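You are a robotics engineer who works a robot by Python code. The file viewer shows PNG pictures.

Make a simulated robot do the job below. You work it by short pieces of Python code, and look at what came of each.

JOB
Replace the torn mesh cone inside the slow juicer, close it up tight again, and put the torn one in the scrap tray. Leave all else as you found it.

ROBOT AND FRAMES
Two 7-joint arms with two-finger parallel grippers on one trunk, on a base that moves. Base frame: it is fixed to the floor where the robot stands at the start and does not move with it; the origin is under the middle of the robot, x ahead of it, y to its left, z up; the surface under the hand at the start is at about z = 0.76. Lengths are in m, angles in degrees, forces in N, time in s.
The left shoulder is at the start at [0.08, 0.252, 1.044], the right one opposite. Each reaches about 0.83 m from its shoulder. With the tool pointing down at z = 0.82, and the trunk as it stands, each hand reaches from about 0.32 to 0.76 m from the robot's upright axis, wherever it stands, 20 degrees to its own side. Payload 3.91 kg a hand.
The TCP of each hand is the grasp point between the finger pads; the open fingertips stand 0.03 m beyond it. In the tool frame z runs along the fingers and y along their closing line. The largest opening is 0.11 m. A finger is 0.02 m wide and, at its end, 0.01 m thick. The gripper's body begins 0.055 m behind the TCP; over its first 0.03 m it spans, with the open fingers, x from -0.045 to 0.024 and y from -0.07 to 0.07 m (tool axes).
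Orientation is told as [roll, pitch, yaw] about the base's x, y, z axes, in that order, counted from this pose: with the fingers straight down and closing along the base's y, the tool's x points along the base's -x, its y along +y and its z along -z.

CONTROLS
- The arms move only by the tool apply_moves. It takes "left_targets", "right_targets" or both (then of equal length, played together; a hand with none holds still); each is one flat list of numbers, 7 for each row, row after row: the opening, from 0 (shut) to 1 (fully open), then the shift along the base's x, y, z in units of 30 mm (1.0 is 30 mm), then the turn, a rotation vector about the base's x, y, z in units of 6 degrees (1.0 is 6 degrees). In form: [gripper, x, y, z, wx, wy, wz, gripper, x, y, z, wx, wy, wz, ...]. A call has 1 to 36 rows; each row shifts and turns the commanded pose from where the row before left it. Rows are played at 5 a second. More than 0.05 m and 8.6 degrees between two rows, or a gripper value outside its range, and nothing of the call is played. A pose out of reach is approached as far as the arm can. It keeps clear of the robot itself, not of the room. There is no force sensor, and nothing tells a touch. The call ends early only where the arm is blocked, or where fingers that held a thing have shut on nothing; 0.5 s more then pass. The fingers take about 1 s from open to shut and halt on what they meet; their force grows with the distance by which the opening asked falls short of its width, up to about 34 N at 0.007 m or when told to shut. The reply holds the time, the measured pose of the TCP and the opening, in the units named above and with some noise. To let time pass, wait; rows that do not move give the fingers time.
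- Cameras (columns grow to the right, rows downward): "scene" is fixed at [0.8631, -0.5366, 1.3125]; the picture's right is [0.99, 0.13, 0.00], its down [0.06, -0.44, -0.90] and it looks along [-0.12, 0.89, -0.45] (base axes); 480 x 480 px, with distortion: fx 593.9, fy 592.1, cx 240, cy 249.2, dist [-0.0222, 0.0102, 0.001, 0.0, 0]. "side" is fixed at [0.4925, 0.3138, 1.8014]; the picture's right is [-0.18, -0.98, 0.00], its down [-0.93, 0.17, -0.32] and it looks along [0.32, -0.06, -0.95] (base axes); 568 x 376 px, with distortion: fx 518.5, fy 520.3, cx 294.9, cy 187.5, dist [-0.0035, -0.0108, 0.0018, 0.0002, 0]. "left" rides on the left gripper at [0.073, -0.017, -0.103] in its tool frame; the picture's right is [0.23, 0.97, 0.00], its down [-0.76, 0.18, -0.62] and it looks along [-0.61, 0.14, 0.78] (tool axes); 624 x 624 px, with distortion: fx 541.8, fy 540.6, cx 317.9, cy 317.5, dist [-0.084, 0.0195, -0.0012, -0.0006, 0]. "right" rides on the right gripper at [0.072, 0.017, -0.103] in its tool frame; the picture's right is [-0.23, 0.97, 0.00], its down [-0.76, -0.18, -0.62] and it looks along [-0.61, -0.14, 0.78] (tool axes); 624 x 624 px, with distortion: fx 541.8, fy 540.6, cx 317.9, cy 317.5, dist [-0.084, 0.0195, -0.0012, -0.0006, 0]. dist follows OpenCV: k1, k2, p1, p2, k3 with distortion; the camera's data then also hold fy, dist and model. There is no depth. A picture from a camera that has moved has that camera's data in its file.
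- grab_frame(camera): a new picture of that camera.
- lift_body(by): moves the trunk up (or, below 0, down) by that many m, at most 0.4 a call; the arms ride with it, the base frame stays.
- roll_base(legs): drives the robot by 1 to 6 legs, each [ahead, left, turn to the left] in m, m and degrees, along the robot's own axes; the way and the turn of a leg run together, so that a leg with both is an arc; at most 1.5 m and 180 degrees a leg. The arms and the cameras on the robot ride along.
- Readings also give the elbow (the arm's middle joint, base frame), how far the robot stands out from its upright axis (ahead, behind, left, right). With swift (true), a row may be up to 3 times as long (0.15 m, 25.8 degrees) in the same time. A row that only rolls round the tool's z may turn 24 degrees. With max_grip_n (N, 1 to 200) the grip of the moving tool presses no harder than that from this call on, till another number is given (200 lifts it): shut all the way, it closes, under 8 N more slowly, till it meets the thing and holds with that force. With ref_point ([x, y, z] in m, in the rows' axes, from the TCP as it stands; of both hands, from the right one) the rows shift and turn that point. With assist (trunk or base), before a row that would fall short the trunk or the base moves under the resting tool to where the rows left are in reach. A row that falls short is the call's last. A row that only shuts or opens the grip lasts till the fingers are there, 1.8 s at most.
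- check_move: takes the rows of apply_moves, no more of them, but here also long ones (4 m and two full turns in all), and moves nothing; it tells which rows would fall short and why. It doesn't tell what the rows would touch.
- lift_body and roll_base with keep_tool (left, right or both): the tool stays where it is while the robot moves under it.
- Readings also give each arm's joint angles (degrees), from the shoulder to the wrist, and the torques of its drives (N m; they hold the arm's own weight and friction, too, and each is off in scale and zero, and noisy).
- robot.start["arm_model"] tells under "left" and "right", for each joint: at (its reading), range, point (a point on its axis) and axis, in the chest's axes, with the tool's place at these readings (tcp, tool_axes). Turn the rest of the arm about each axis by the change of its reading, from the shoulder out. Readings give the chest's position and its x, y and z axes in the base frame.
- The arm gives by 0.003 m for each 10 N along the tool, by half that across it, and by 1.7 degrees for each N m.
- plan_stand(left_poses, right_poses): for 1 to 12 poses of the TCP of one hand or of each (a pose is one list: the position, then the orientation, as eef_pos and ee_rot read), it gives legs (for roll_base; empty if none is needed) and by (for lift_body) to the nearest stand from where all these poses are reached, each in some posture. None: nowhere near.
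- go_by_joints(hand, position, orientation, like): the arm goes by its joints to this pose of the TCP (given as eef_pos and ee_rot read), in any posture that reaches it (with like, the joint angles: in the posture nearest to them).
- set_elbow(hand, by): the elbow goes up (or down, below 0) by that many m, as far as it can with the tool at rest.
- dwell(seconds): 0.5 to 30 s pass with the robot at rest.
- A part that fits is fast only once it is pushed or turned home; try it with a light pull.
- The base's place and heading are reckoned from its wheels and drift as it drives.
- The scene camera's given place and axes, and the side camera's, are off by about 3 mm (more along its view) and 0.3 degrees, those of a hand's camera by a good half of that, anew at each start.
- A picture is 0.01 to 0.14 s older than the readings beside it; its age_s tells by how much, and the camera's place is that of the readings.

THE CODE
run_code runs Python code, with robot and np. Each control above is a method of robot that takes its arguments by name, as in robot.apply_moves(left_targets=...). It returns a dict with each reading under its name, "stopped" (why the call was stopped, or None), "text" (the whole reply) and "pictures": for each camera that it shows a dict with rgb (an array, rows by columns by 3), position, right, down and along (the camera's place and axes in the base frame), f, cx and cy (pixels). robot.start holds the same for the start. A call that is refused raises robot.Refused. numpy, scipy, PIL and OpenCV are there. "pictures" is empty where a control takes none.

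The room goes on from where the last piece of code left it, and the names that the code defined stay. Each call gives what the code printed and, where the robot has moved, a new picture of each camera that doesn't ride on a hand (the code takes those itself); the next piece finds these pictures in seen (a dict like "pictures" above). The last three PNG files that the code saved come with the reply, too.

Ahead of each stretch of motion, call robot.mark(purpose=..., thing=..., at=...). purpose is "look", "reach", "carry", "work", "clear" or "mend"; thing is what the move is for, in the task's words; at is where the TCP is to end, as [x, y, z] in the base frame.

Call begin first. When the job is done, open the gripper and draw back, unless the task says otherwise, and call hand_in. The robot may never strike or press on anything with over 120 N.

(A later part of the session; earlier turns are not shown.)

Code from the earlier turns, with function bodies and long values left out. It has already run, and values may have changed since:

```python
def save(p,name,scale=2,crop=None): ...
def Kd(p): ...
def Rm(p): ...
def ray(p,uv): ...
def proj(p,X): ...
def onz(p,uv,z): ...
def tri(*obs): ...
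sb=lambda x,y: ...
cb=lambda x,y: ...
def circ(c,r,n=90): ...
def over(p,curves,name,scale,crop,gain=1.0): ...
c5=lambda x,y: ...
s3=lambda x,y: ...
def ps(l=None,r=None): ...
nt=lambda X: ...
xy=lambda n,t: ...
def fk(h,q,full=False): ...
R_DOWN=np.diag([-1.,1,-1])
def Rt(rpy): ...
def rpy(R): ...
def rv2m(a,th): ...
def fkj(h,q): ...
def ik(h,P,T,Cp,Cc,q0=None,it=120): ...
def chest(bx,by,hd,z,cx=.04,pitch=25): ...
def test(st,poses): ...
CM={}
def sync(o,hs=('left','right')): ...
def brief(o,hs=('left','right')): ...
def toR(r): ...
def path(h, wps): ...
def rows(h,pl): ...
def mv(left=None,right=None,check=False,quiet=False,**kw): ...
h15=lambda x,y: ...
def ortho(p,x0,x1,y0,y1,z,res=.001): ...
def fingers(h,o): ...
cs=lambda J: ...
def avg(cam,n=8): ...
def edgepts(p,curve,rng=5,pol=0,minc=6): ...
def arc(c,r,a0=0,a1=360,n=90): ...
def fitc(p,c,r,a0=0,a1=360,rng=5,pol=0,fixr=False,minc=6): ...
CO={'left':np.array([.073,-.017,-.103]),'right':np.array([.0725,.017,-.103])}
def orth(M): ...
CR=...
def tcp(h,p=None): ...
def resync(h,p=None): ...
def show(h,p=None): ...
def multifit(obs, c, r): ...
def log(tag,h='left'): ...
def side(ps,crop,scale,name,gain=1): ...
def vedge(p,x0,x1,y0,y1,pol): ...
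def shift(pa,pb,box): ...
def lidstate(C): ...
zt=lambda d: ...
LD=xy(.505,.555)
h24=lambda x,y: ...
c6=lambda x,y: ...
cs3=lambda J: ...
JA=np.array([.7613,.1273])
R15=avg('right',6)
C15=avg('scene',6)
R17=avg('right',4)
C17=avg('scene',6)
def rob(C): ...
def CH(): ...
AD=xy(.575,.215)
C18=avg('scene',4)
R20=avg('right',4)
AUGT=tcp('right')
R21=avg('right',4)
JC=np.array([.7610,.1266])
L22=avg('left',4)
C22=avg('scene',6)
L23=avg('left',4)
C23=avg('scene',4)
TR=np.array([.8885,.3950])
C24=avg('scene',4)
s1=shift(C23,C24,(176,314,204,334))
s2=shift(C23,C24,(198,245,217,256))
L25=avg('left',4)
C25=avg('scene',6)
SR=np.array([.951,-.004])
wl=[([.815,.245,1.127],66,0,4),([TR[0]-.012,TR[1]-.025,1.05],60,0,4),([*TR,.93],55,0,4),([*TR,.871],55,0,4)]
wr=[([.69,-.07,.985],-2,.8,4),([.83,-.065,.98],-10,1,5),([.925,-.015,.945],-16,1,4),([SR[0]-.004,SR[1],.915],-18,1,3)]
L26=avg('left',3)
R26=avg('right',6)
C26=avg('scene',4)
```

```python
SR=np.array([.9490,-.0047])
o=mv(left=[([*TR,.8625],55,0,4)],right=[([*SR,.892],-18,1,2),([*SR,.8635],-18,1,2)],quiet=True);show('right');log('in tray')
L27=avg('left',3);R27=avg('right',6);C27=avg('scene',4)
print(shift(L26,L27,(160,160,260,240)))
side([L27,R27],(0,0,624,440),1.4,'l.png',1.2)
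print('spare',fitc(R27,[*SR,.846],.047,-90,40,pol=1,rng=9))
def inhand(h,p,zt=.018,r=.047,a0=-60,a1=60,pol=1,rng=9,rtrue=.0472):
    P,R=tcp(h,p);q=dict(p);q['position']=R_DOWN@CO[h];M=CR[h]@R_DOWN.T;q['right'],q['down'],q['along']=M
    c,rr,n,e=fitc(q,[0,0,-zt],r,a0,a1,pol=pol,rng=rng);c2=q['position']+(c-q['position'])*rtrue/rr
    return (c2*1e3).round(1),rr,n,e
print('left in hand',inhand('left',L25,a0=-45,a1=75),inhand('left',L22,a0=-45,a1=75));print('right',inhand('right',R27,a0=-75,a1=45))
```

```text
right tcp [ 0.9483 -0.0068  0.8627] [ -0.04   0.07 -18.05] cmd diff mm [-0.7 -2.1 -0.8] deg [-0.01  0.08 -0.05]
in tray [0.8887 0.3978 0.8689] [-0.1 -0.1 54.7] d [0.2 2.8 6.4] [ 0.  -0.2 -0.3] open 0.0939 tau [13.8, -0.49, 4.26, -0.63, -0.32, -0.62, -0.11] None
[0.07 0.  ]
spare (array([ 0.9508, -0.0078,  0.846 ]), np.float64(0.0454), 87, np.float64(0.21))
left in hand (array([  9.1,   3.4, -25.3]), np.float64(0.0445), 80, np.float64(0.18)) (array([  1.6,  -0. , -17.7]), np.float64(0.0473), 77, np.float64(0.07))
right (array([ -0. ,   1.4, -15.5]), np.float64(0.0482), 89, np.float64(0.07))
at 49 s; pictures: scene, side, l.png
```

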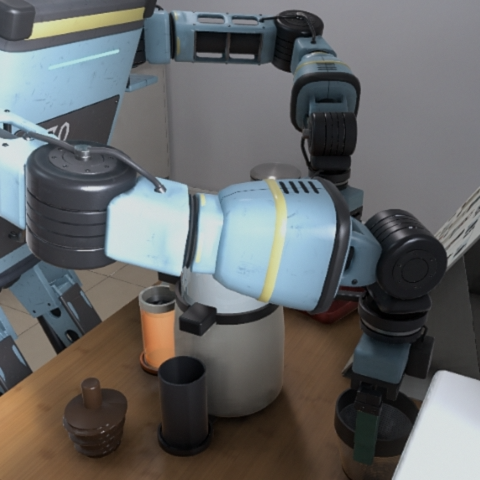

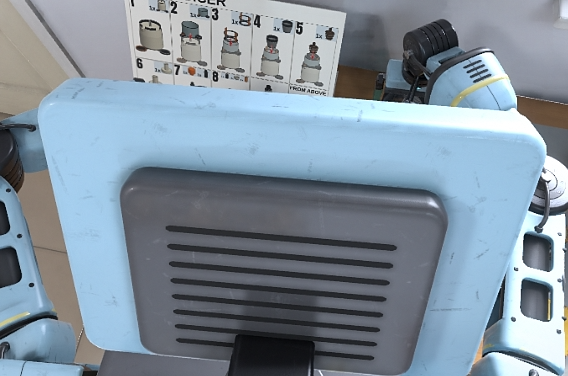

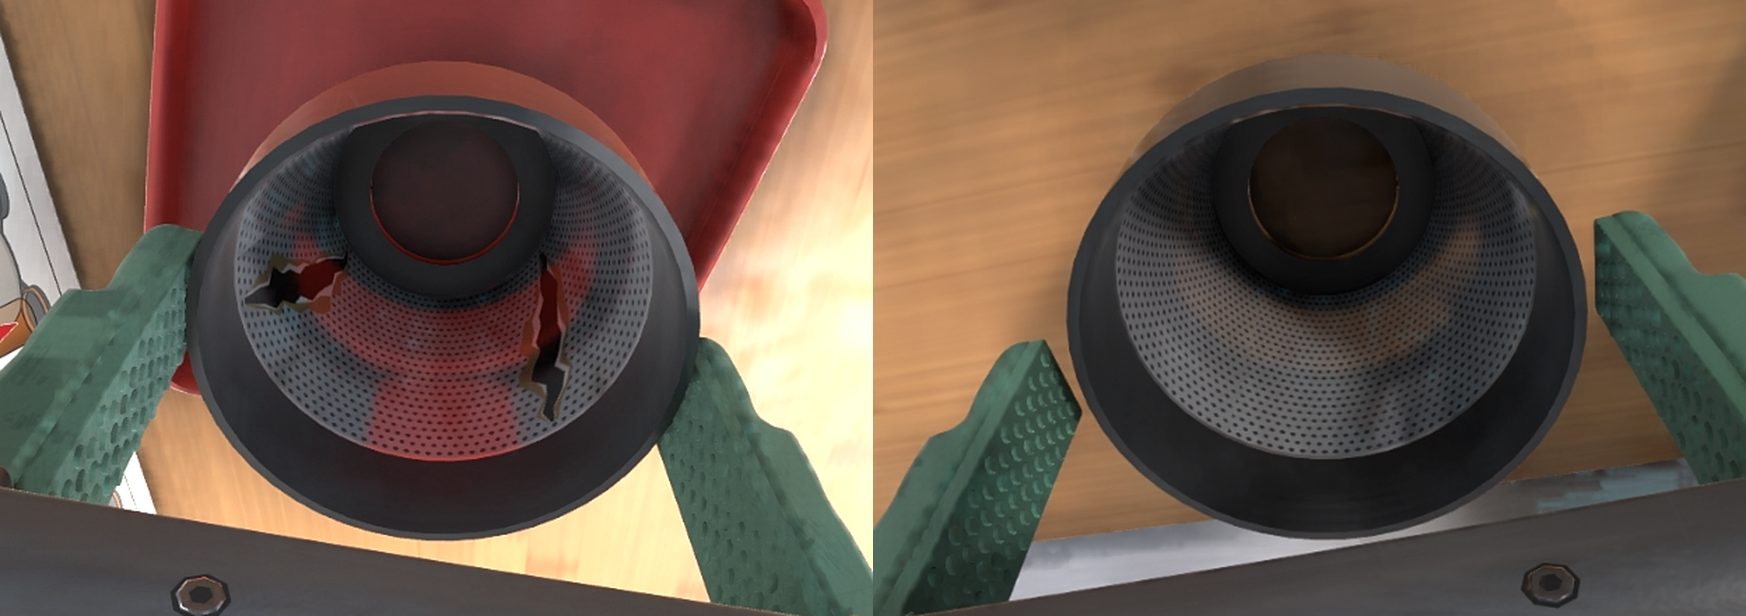

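```python
SR2=SR+np.array([.0004,.0013])
robot.mark(purpose='reach',thing='new mesh cone',at=[*SR2,.8655])
o=mv(left=[([*TR,.8685],55,0,1),(None,None,1,1)],right=[([*SR2,.8655],-18,1,1),(None,None,0,1)],quiet=True,max_grip_n=22);log('spare grip','right');log('released')
L28=avg('left',3);R28=avg('right',6)
print('right',inhand('right',R28,a0=-70,a1=40,zt=.017,rng=5))
side([L28,R28],(0,0,624,440),1.4,'l.png',1.2)
wl=[([*TR,.93],55,1,3),([.80,.375,.985],62,.9,4),([LD[0]+.01,LD[1]+.003,.985],70,.75,5)]
wr=[([*SR2,.90],-18,0,2),([.925,.0,1.04],-12,0,4),([.86,.045,1.125],8,0,4),([*JA,1.13],32,0,5)]
mv(left=wl,right=wr,check=True)
```

```text
spare grip [ 0.9494 -0.0036  0.8656] [ -0.   -0.1 -18. ] d [-0.  -0.2  0.1] [-0.1 -0.1 -0. ] open 0.091 tau [24.36, 0.33, 3.28, 1.06, 0.09, -0.02, 0.27] None
released [0.8888 0.3977 0.869 ] [-0.2 -0.1 54.7] d [0.3 2.7 0.5] [ 0.  -0.2 -0.3] open 0.1101 tau [19.13, 0.41, 7.87, -0.46, -0.04, -0.01, -0.12] None
right (array([ -1.1,  -0.7, -17.3]), np.float64(0.0471), 90, np.float64(0.09))
left 15 max step 0.03272657027462371 1.7499999999999964
right 15 max step 0.04029616212529342 5.000000000000001
every row is in reach
at 51 s; pictures: scene, side, l.png
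```

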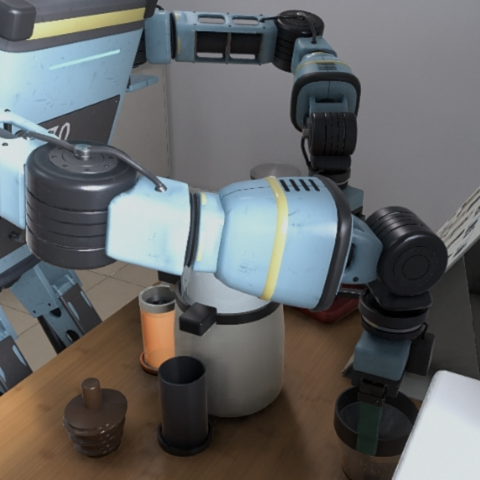

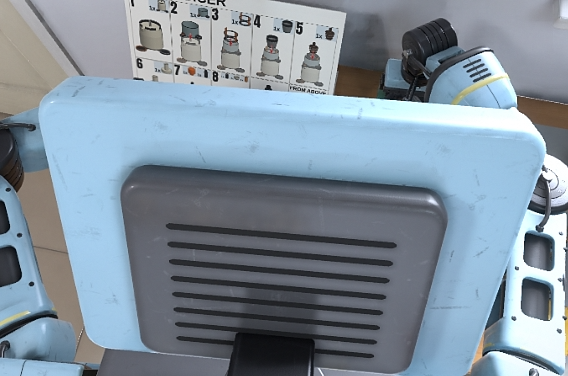

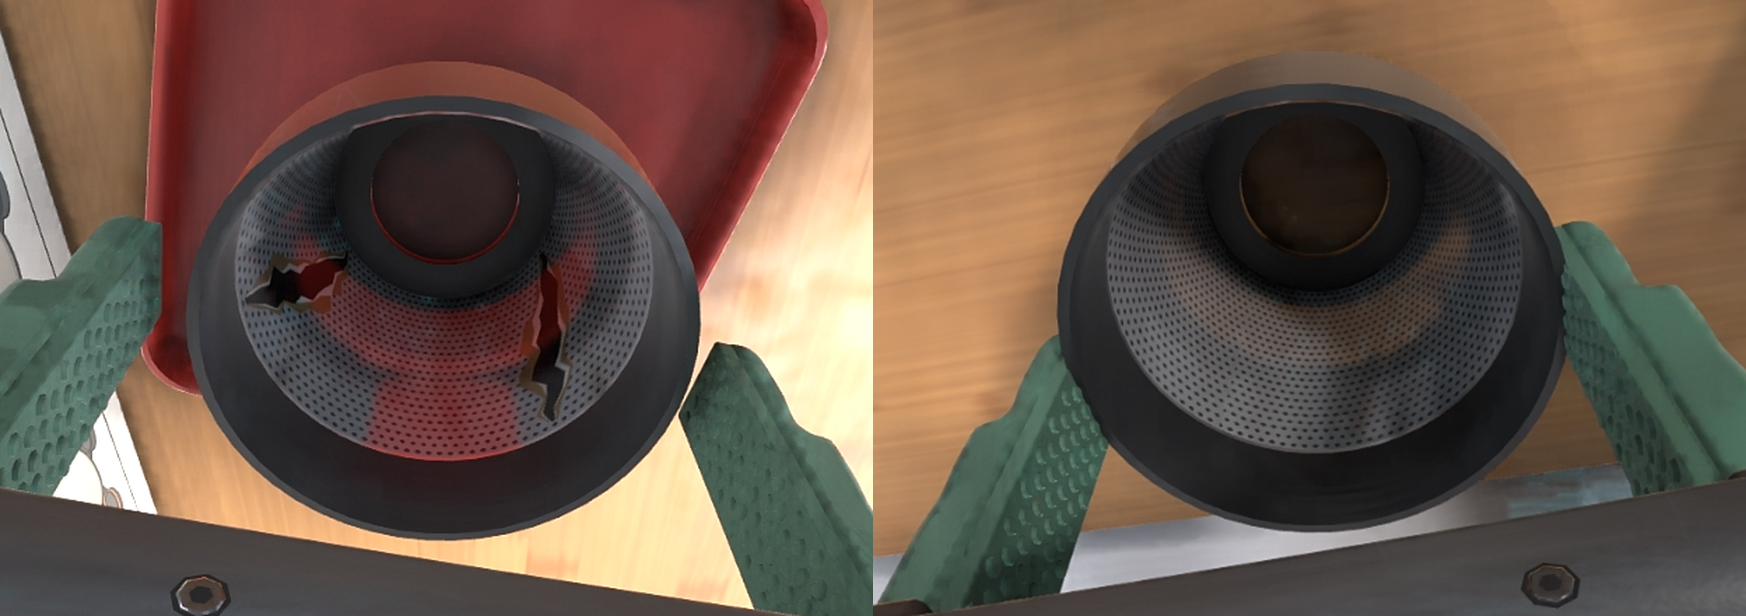

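```python
robot.mark(purpose='carry',thing='new mesh cone',at=[*JA,1.020])
wl=[([*TR,.93],55,1,3),([.80,.375,.98],62,.9,4),([*LD,.975],70,.72,5)]
JN=np.array([.7618,.1273])
wr[-1]=([*JN,1.128],32,0,5)
o=mv(left=wl,right=wr,quiet=True);log('spare above','right');brief(o)
R29=avg('right',6);C29=avg('scene',6)
print('right',inhand('right',R29,a0=-70,a1=40,zt=.017,rng=5))
P,R=tcp('right',R29)
over(rob(C29),[circ([P[0],P[1],P[2]-.0175],.047),circ([P[0],P[1],P[2]-.1035],.033),circ([*JA,.9865],.0617)],'c.png',6,(160,110,390,330),1.3)
save(R29,'r.png',2,(0,0,624,440))
```

```text
spare above [0.7626 0.1255 1.1273] [ 0.1  0.  31.6] d [ 0.8 -1.8 -0.7] [ 0.1  0.1 -0.4] open 0.0909 tau [18.05, -0.18, 4.81, -0.81, 0.1, -0.01, 0.26] None
t 54.2 stopped None chest [0.4107, 0.3515, 1.1855]
  left [0.6729, 0.3348, 0.975] [0.2, -0.3, 69.7] open 0.0791 
    q [122.6, 20.9, -101.4, 132.8, -88.0, 78.2, 15.6] tau [15.46, 1.12, 6.8, -1.16, -0.09, 0.01, -0.15] el [0.823, 0.596, 1.2287]
  right [0.7628, 0.1269, 1.1269] [0.0, 0.0, 31.6] open 0.0909 
    q [123.7, 33.2, -78.9, 108.3, -75.4, 103.1, -149.1] tau [18.05, -0.18, 4.81, -0.81, 0.1, -0.01, 0.26] el [0.5973, -0.125, 1.2418]
right (array([ -0.9,  -0.8, -17.5]), np.float64(0.047), 86, np.float64(0.09))
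at 54 s; pictures: scene, side, c.png, r.png
```

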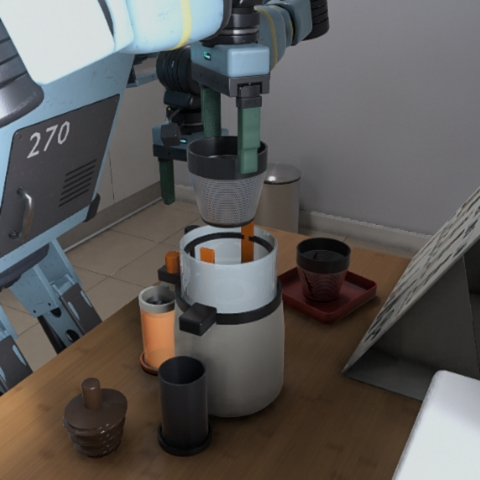

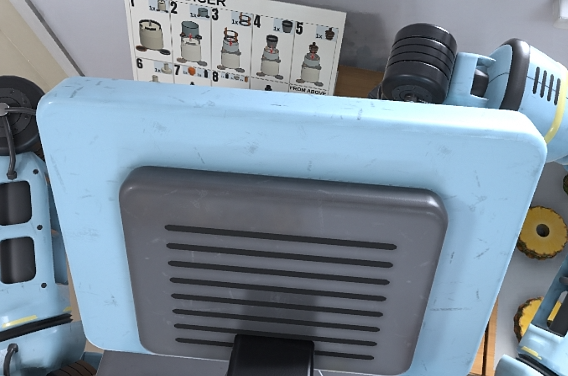

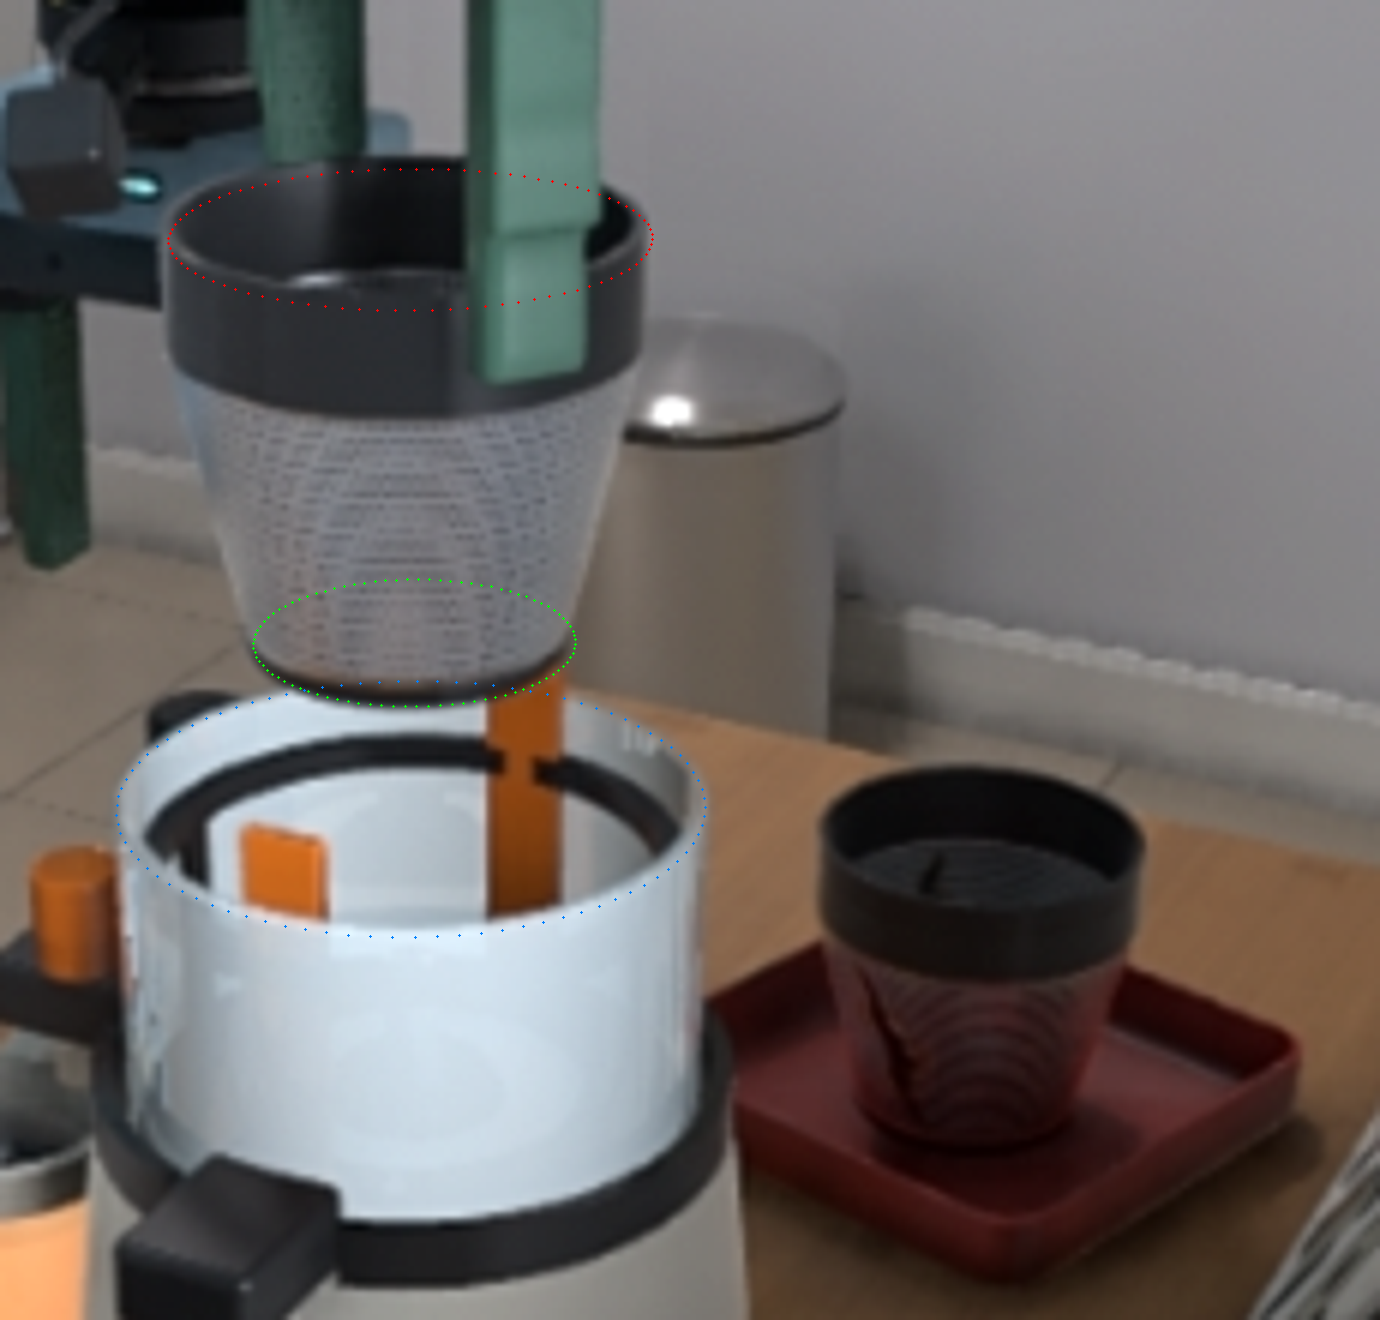

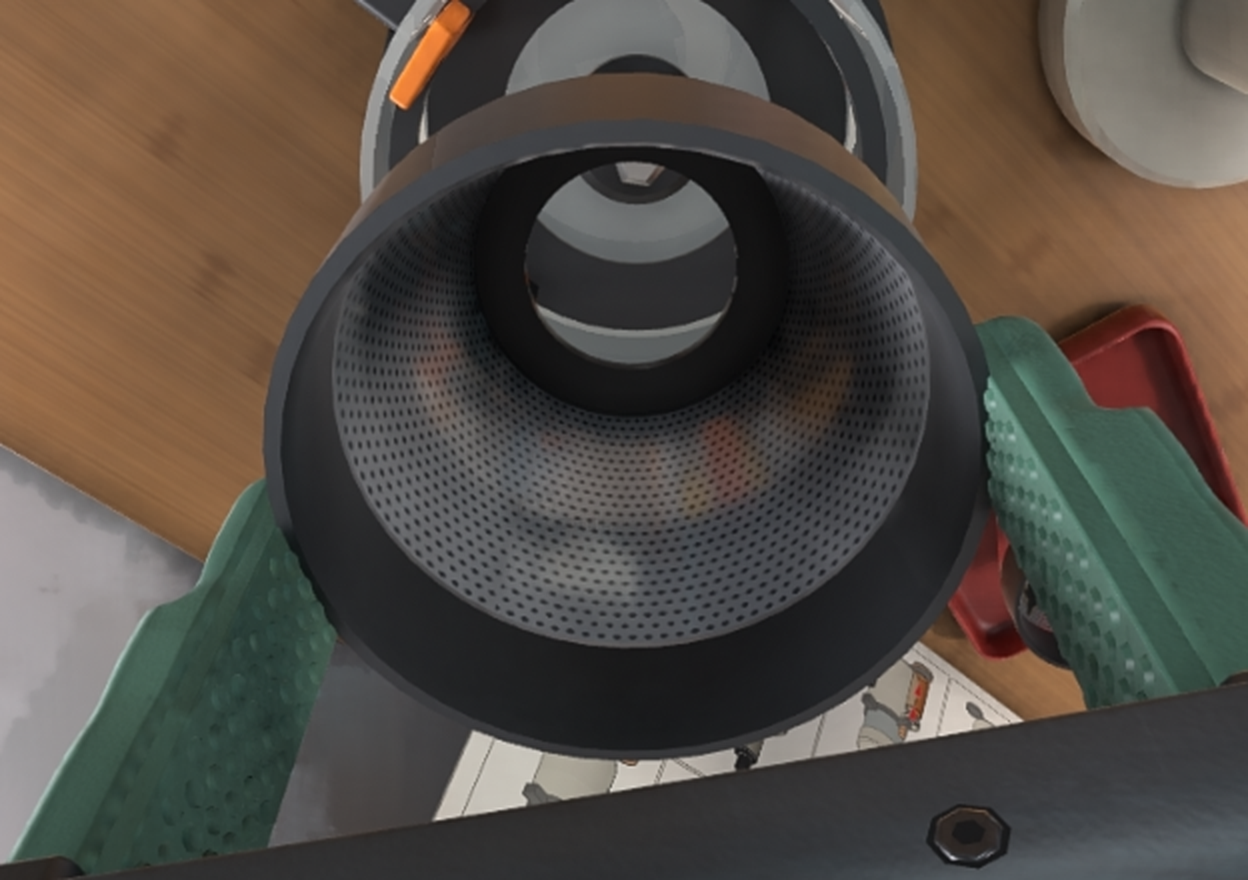

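```python
JN=np.array([.7618,.1285])
o=mv(right=[([*JN,1.075],32,0,3),([*JN,1.037],32,0,3)],quiet=True);log('spare low','right')
R30=avg('right',8);C30=avg('scene',4)
save(np.clip(R30['rgb']*2.2,0,255).astype(np.uint8),'r.png',7,(230,50,410,220));side([C23,C30],(165,150,295,330),5.5,'c.png',1.3)
```

```text
spare low [0.7617 0.1285 1.0363] [ 0.2 -0.1 31.6] d [-0.1 -0.  -0.7] [ 0.2  0.  -0.4] open 0.091 tau [18.41, 0.04, 4.85, 0.12, -0.01, -0.02, 0.24] None
at 56 s; pictures: scene, side, r.png, c.png
```

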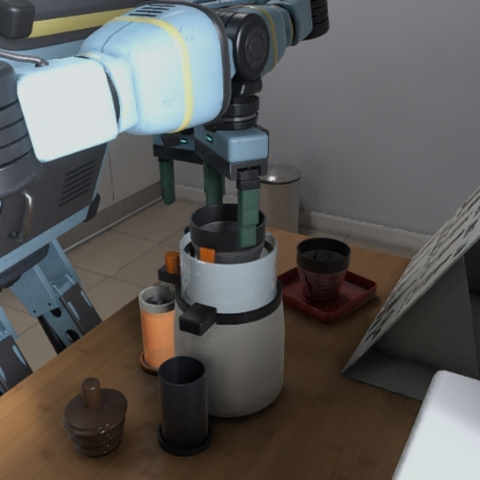

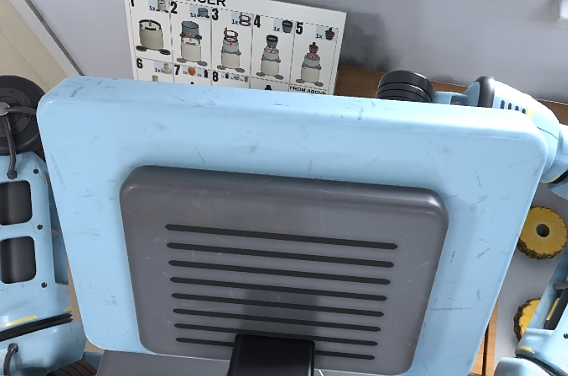

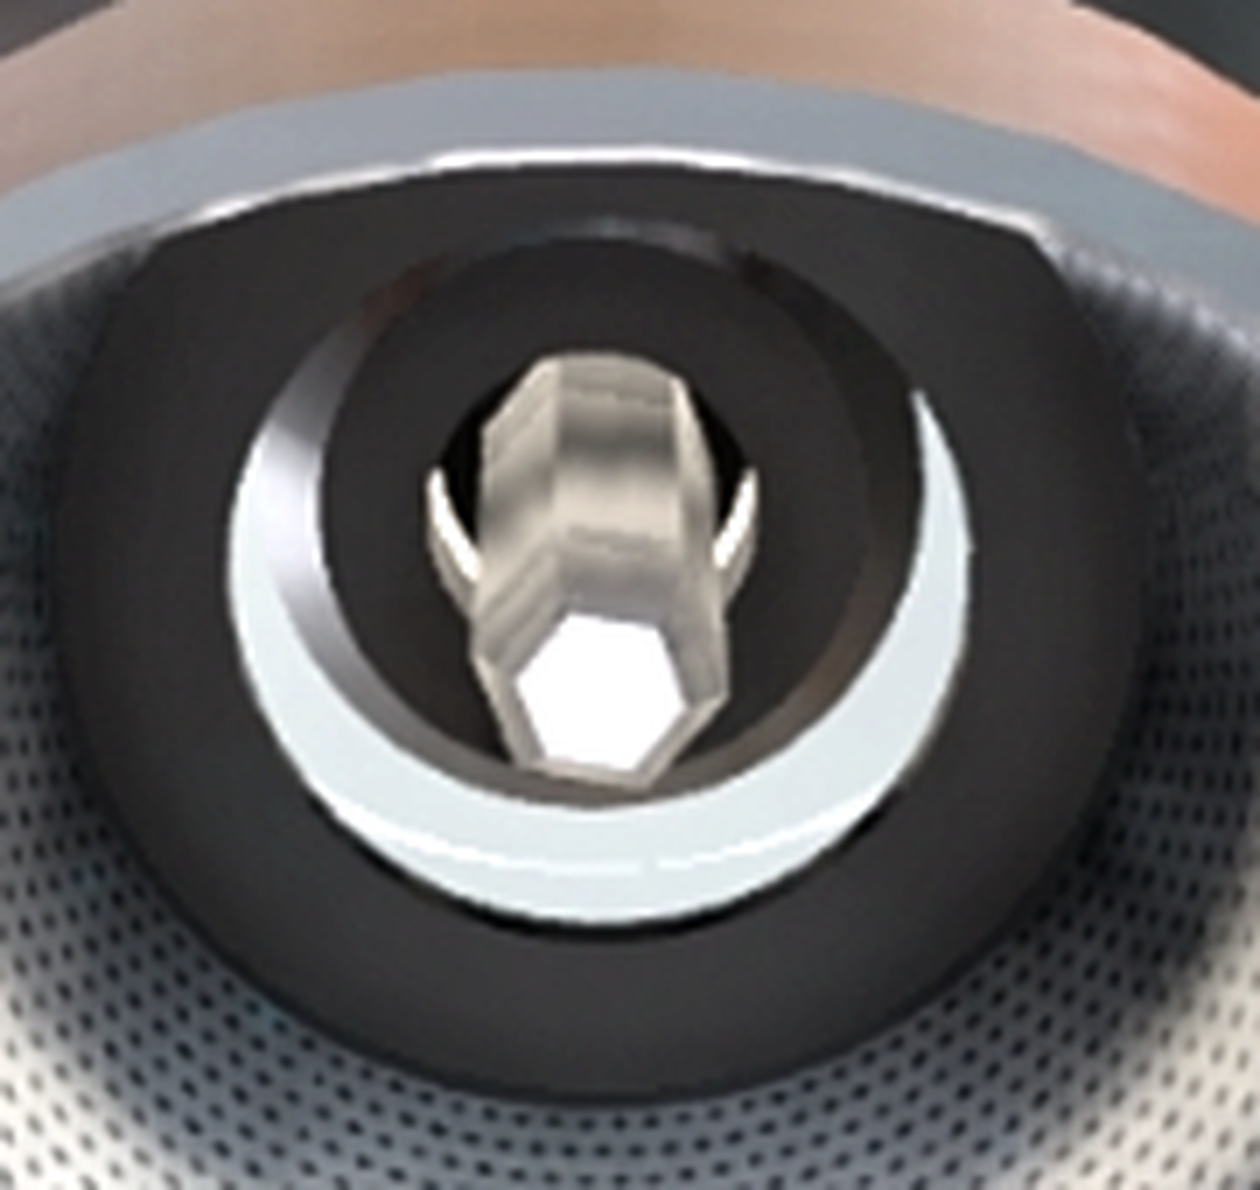

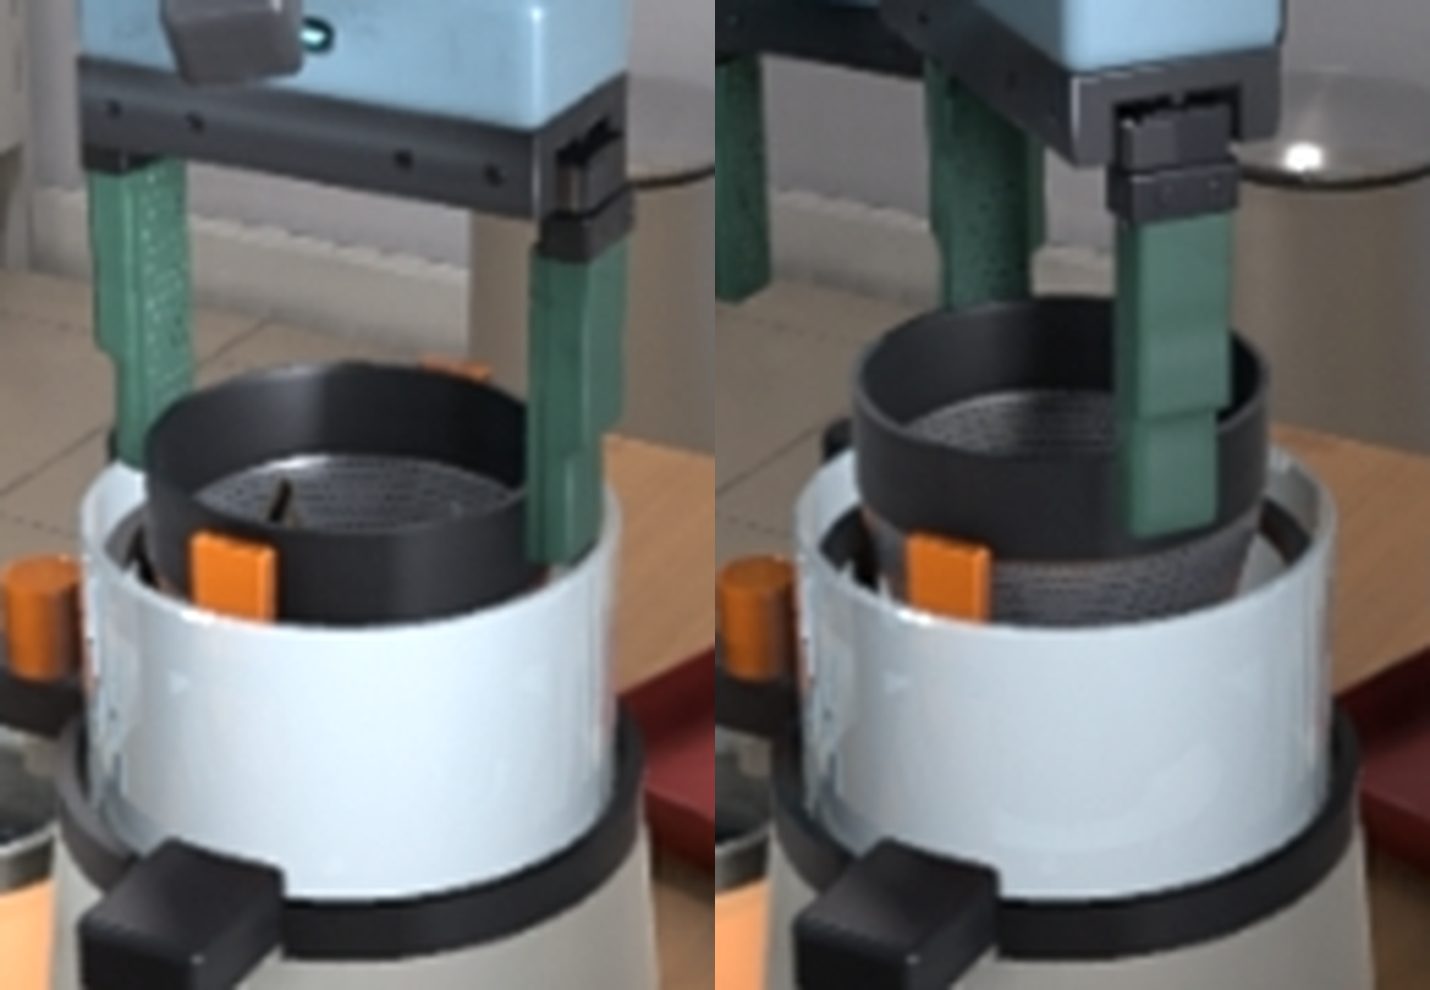

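```python
JN=np.array([.7620,.1282])
o=mv(right=[([*JN,1.0185],32,0,3)],quiet=True);log('spare seated','right')
R31=avg('right',8);C31=avg('scene',6)
print('right',inhand('right',R31,a0=-70,a1=40,zt=.017,rng=5))
print(fitc(R31,[*JA,1.004],.046,-60,110,pol=1,rng=5),fitc(R15,[*JA,1.004],.046,-60,110,pol=1,rng=5))
side([R15,R31],(0,0,624,440),1.4,'r.png',1.7);side([C15,C31],(165,150,295,330),5.5,'c.png',1.3)
```

```text
spare seated [0.7619 0.1274 1.0202] [ 0.1 -0.  31.5] d [-0.1 -0.8  1.7] [ 0.1  0.  -0.5] open 0.091 tau [16.94, -0.05, 4.1, 0.44, -0.15, -0.16, 0.3] None
right (array([-8. ,  2.9, -9.2]), np.float64(0.0505), 75, np.float64(0.19))
(array([0.7611, 0.1263, 1.004 ]), np.float64(0.0466), 70, np.float64(0.08)) (array([0.7604, 0.1261, 1.004 ]), np.float64(0.0462), 48, np.float64(0.08))
at 57 s; pictures: scene, side, r.png, c.png
```

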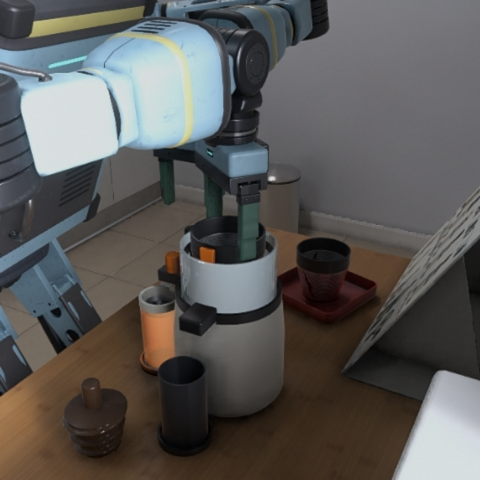

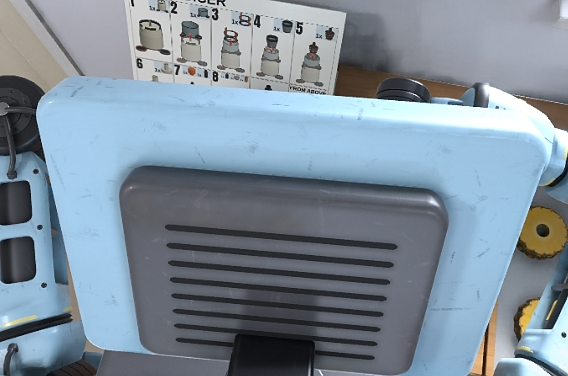

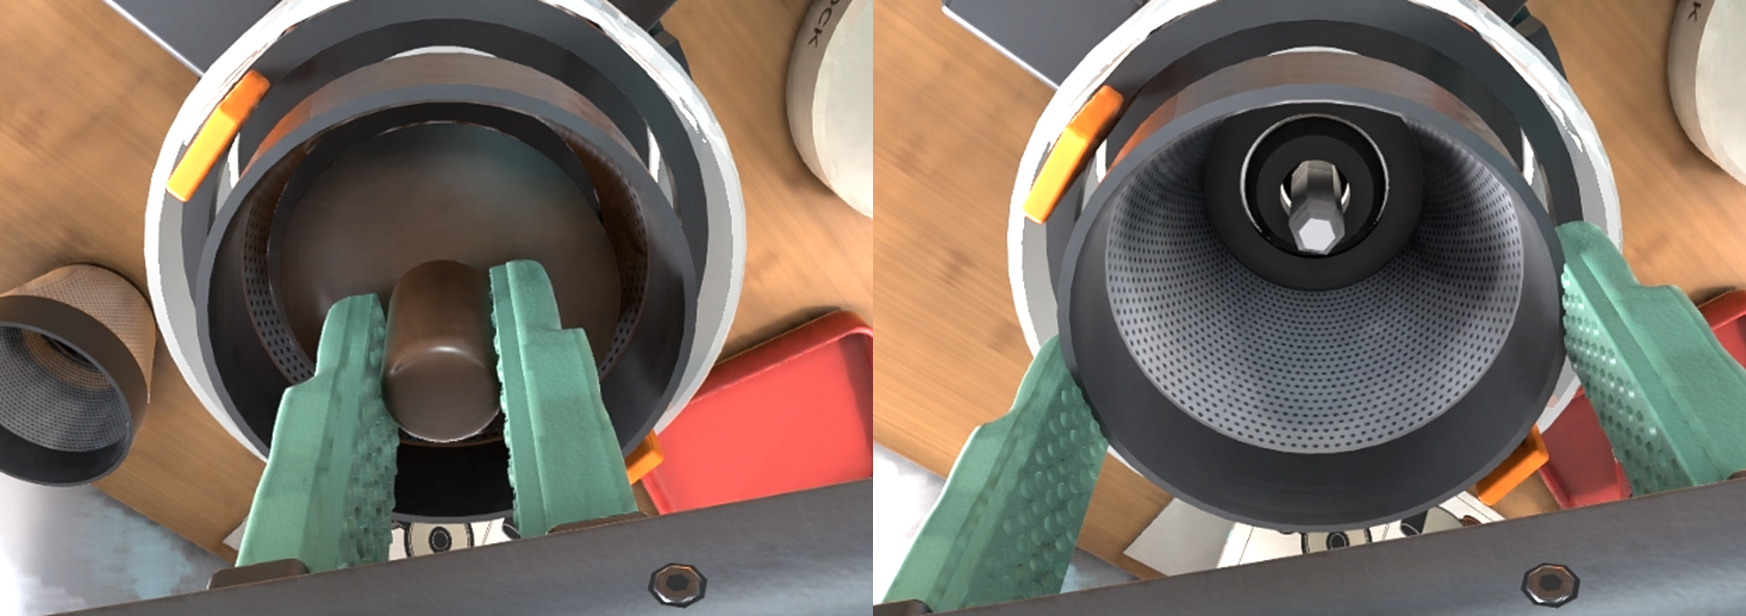

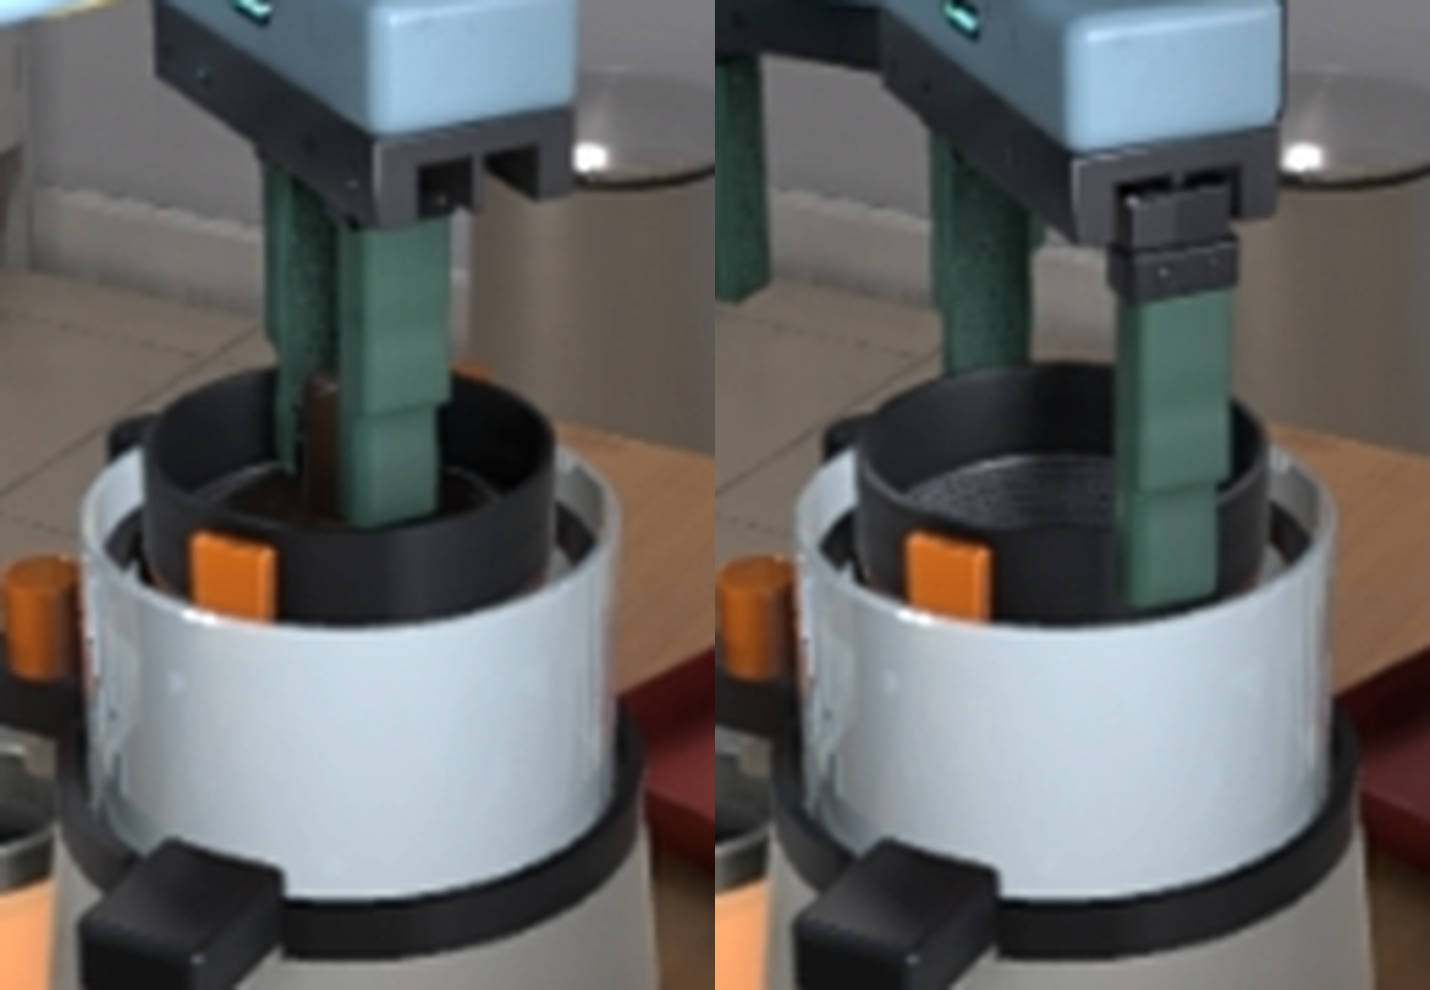

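```python
robot.mark(purpose='clear',thing='new mesh cone',at=[*JN,1.07])
o=mv(right=[([*JN,1.020],None,1,1)],quiet=True)
R32=avg('right',3)
robot.mark(purpose='reach',thing='auger',at=[*AD,.8615])
wr=[([*JN,1.062],32,1,2),([.68,.06,1.068],22,.7,4),([AD[0]+.002,AD[1]+.001,.98],9,.42,4),([*AD,.905],5,.42,3),([*AD,.8618],5,.42,3)]
o=mv(right=wr,quiet=True);log('at auger','right');print(AUGT[0],rpy(AUGT[1]))
R33=avg('right',6);C33=avg('scene',6)
print('hand cam shift',shift(R21,R33,(200,60,440,200)),shift(R20,R33,(200,60,440,180)))
print('cone vs old',shift(C18,C33,(188,212,270,232)),shift(C18,C33,(220,240,270,262)))
side([R20,R33],(0,0,624,440),1.4,'r.png',1.2);side([C18,C33],(165,190,295,330),5.5,'c.png',1.3)
```

```text
at auger [ 0.6144 -0.0073  0.862 ] [-0.2  0.1  5. ] d [0.6 0.5 0.2] [-0.2  0.1  0. ] open 0.0459 tau [10.09, 2.26, 3.38, 2.14, -0.06, -0.16, 0.24] None
[ 0.6142 -0.0072  0.8617] [-0.0623  0.1255  5.2734]
hand cam shift [0.1 0.1] [-0.06  0.97]
cone vs old [-0.28  0.16] [-0.05  0.04]
at 61 s; pictures: scene, side, r.png, c.png
```

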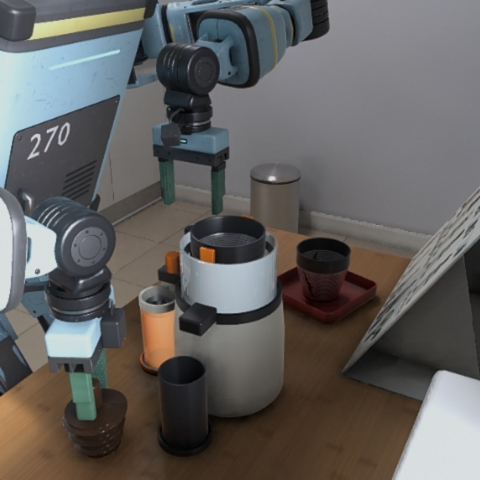

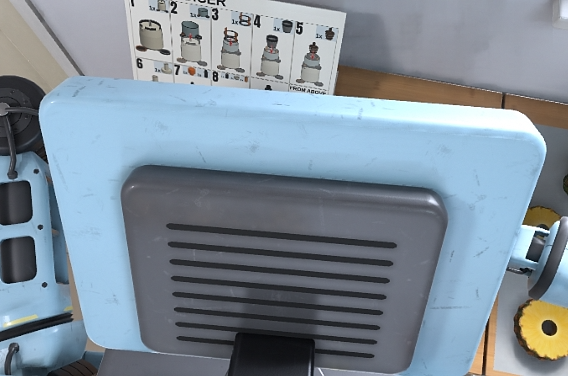

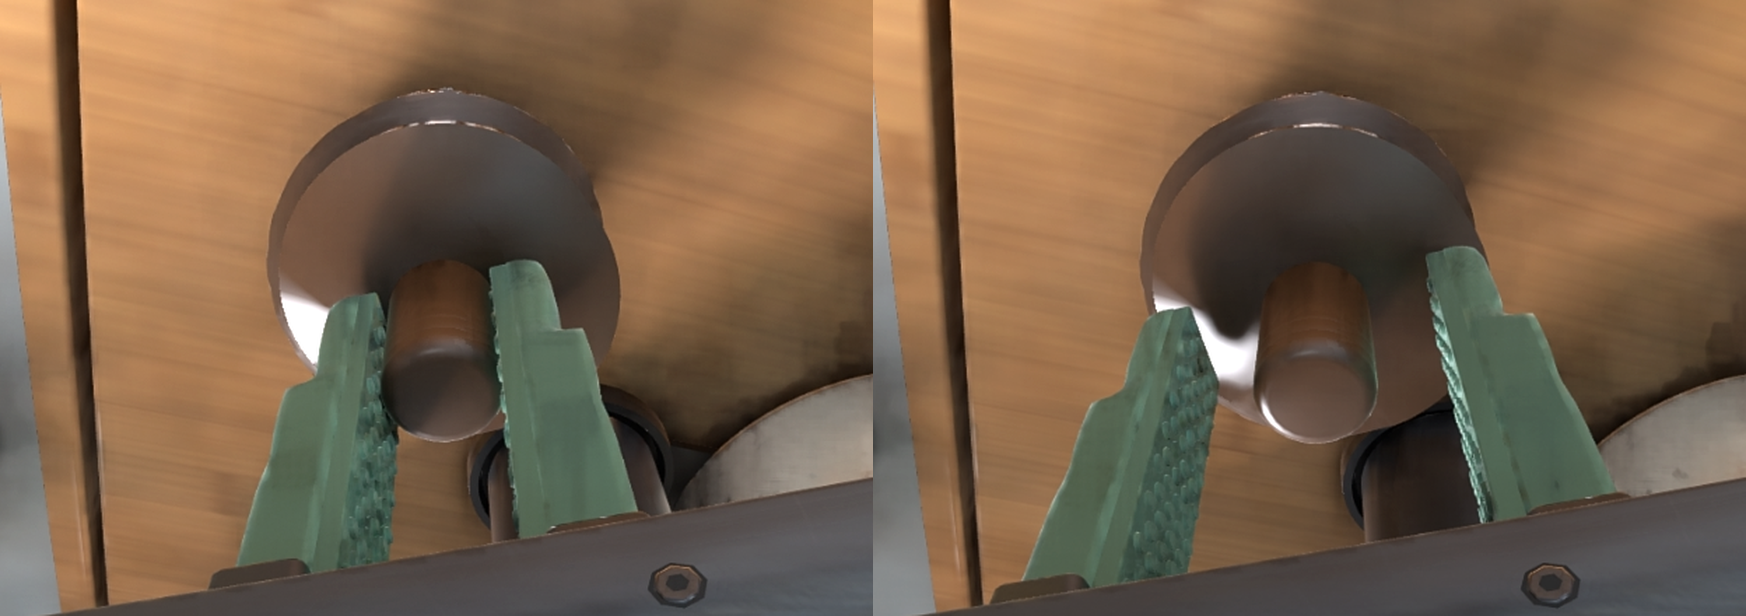

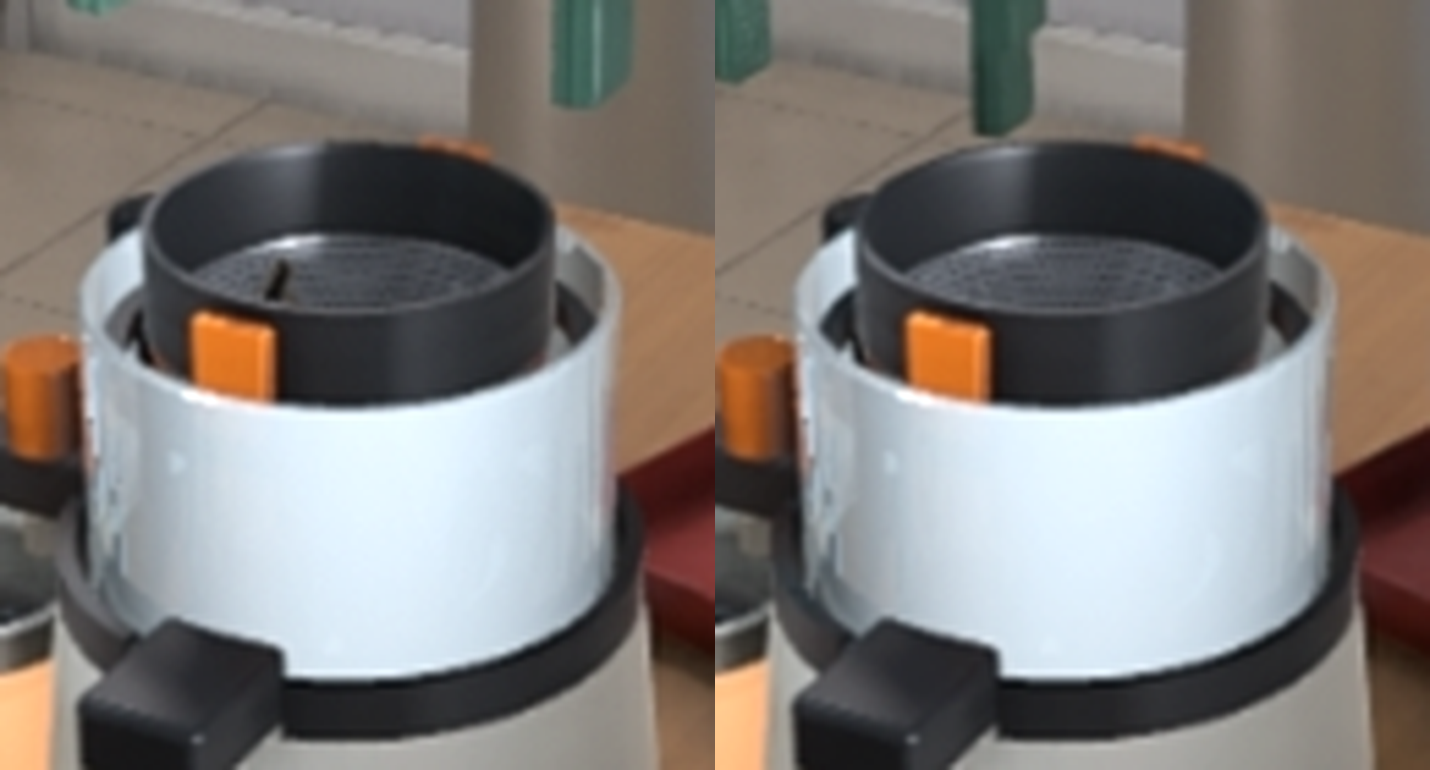

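```python
o=mv(right=[([AD[0]+.0002,AD[1],.8622],None,0,1)],quiet=True,max_grip_n=200);log('auger grip2','right')
robot.mark(purpose='carry',thing='auger',at=[*JA,1.0227])
wr=[([*AD,.92],5,0,3),([AD[0]+.004,AD[1]+.003,1.06],14,0,4),([.68,.06,1.135],26,0,4),([*JA,1.135],35,0,4)]
o=mv(right=wr,quiet=True);log('auger above','right')
R34=avg('right',6);C34=avg('scene',6)
print('scene shift vs out',shift(C17,C34,(200,170,250,215)),'hand',shift(R17,R34,(240,70,400,180)),shift(R17,R34,(180,0,260,70)))
side([R17,R34],(0,0,624,440),1.4,'r.png',1.3);side([C17,C34],(165,110,295,300),5.5,'c.png',1.4)
```

```text
auger grip2 [ 0.6145 -0.0076  0.862 ] [-0.2  0.1  5. ] d [ 0.5  0.1 -0.2] [-0.2  0.1  0. ] open 0.021 tau [11.34, 1.99, 3.74, 2.61, -0.01, -0.04, 0.31] None
auger above [0.7636 0.127  1.1335] [-0.1  0.  34.8] d [ 2.3 -0.3 -1.5] [-0.1 -0.1 -0.2] open 0.0209 tau [18.47, -0.05, 5.09, -0.6, -0.09, -0.16, 0.37] None
scene shift vs out [2.19 0.85] hand [-0.78  1.95] [0.12 0.  ]
at 65 s; pictures: scene, side, r.png, c.png
```

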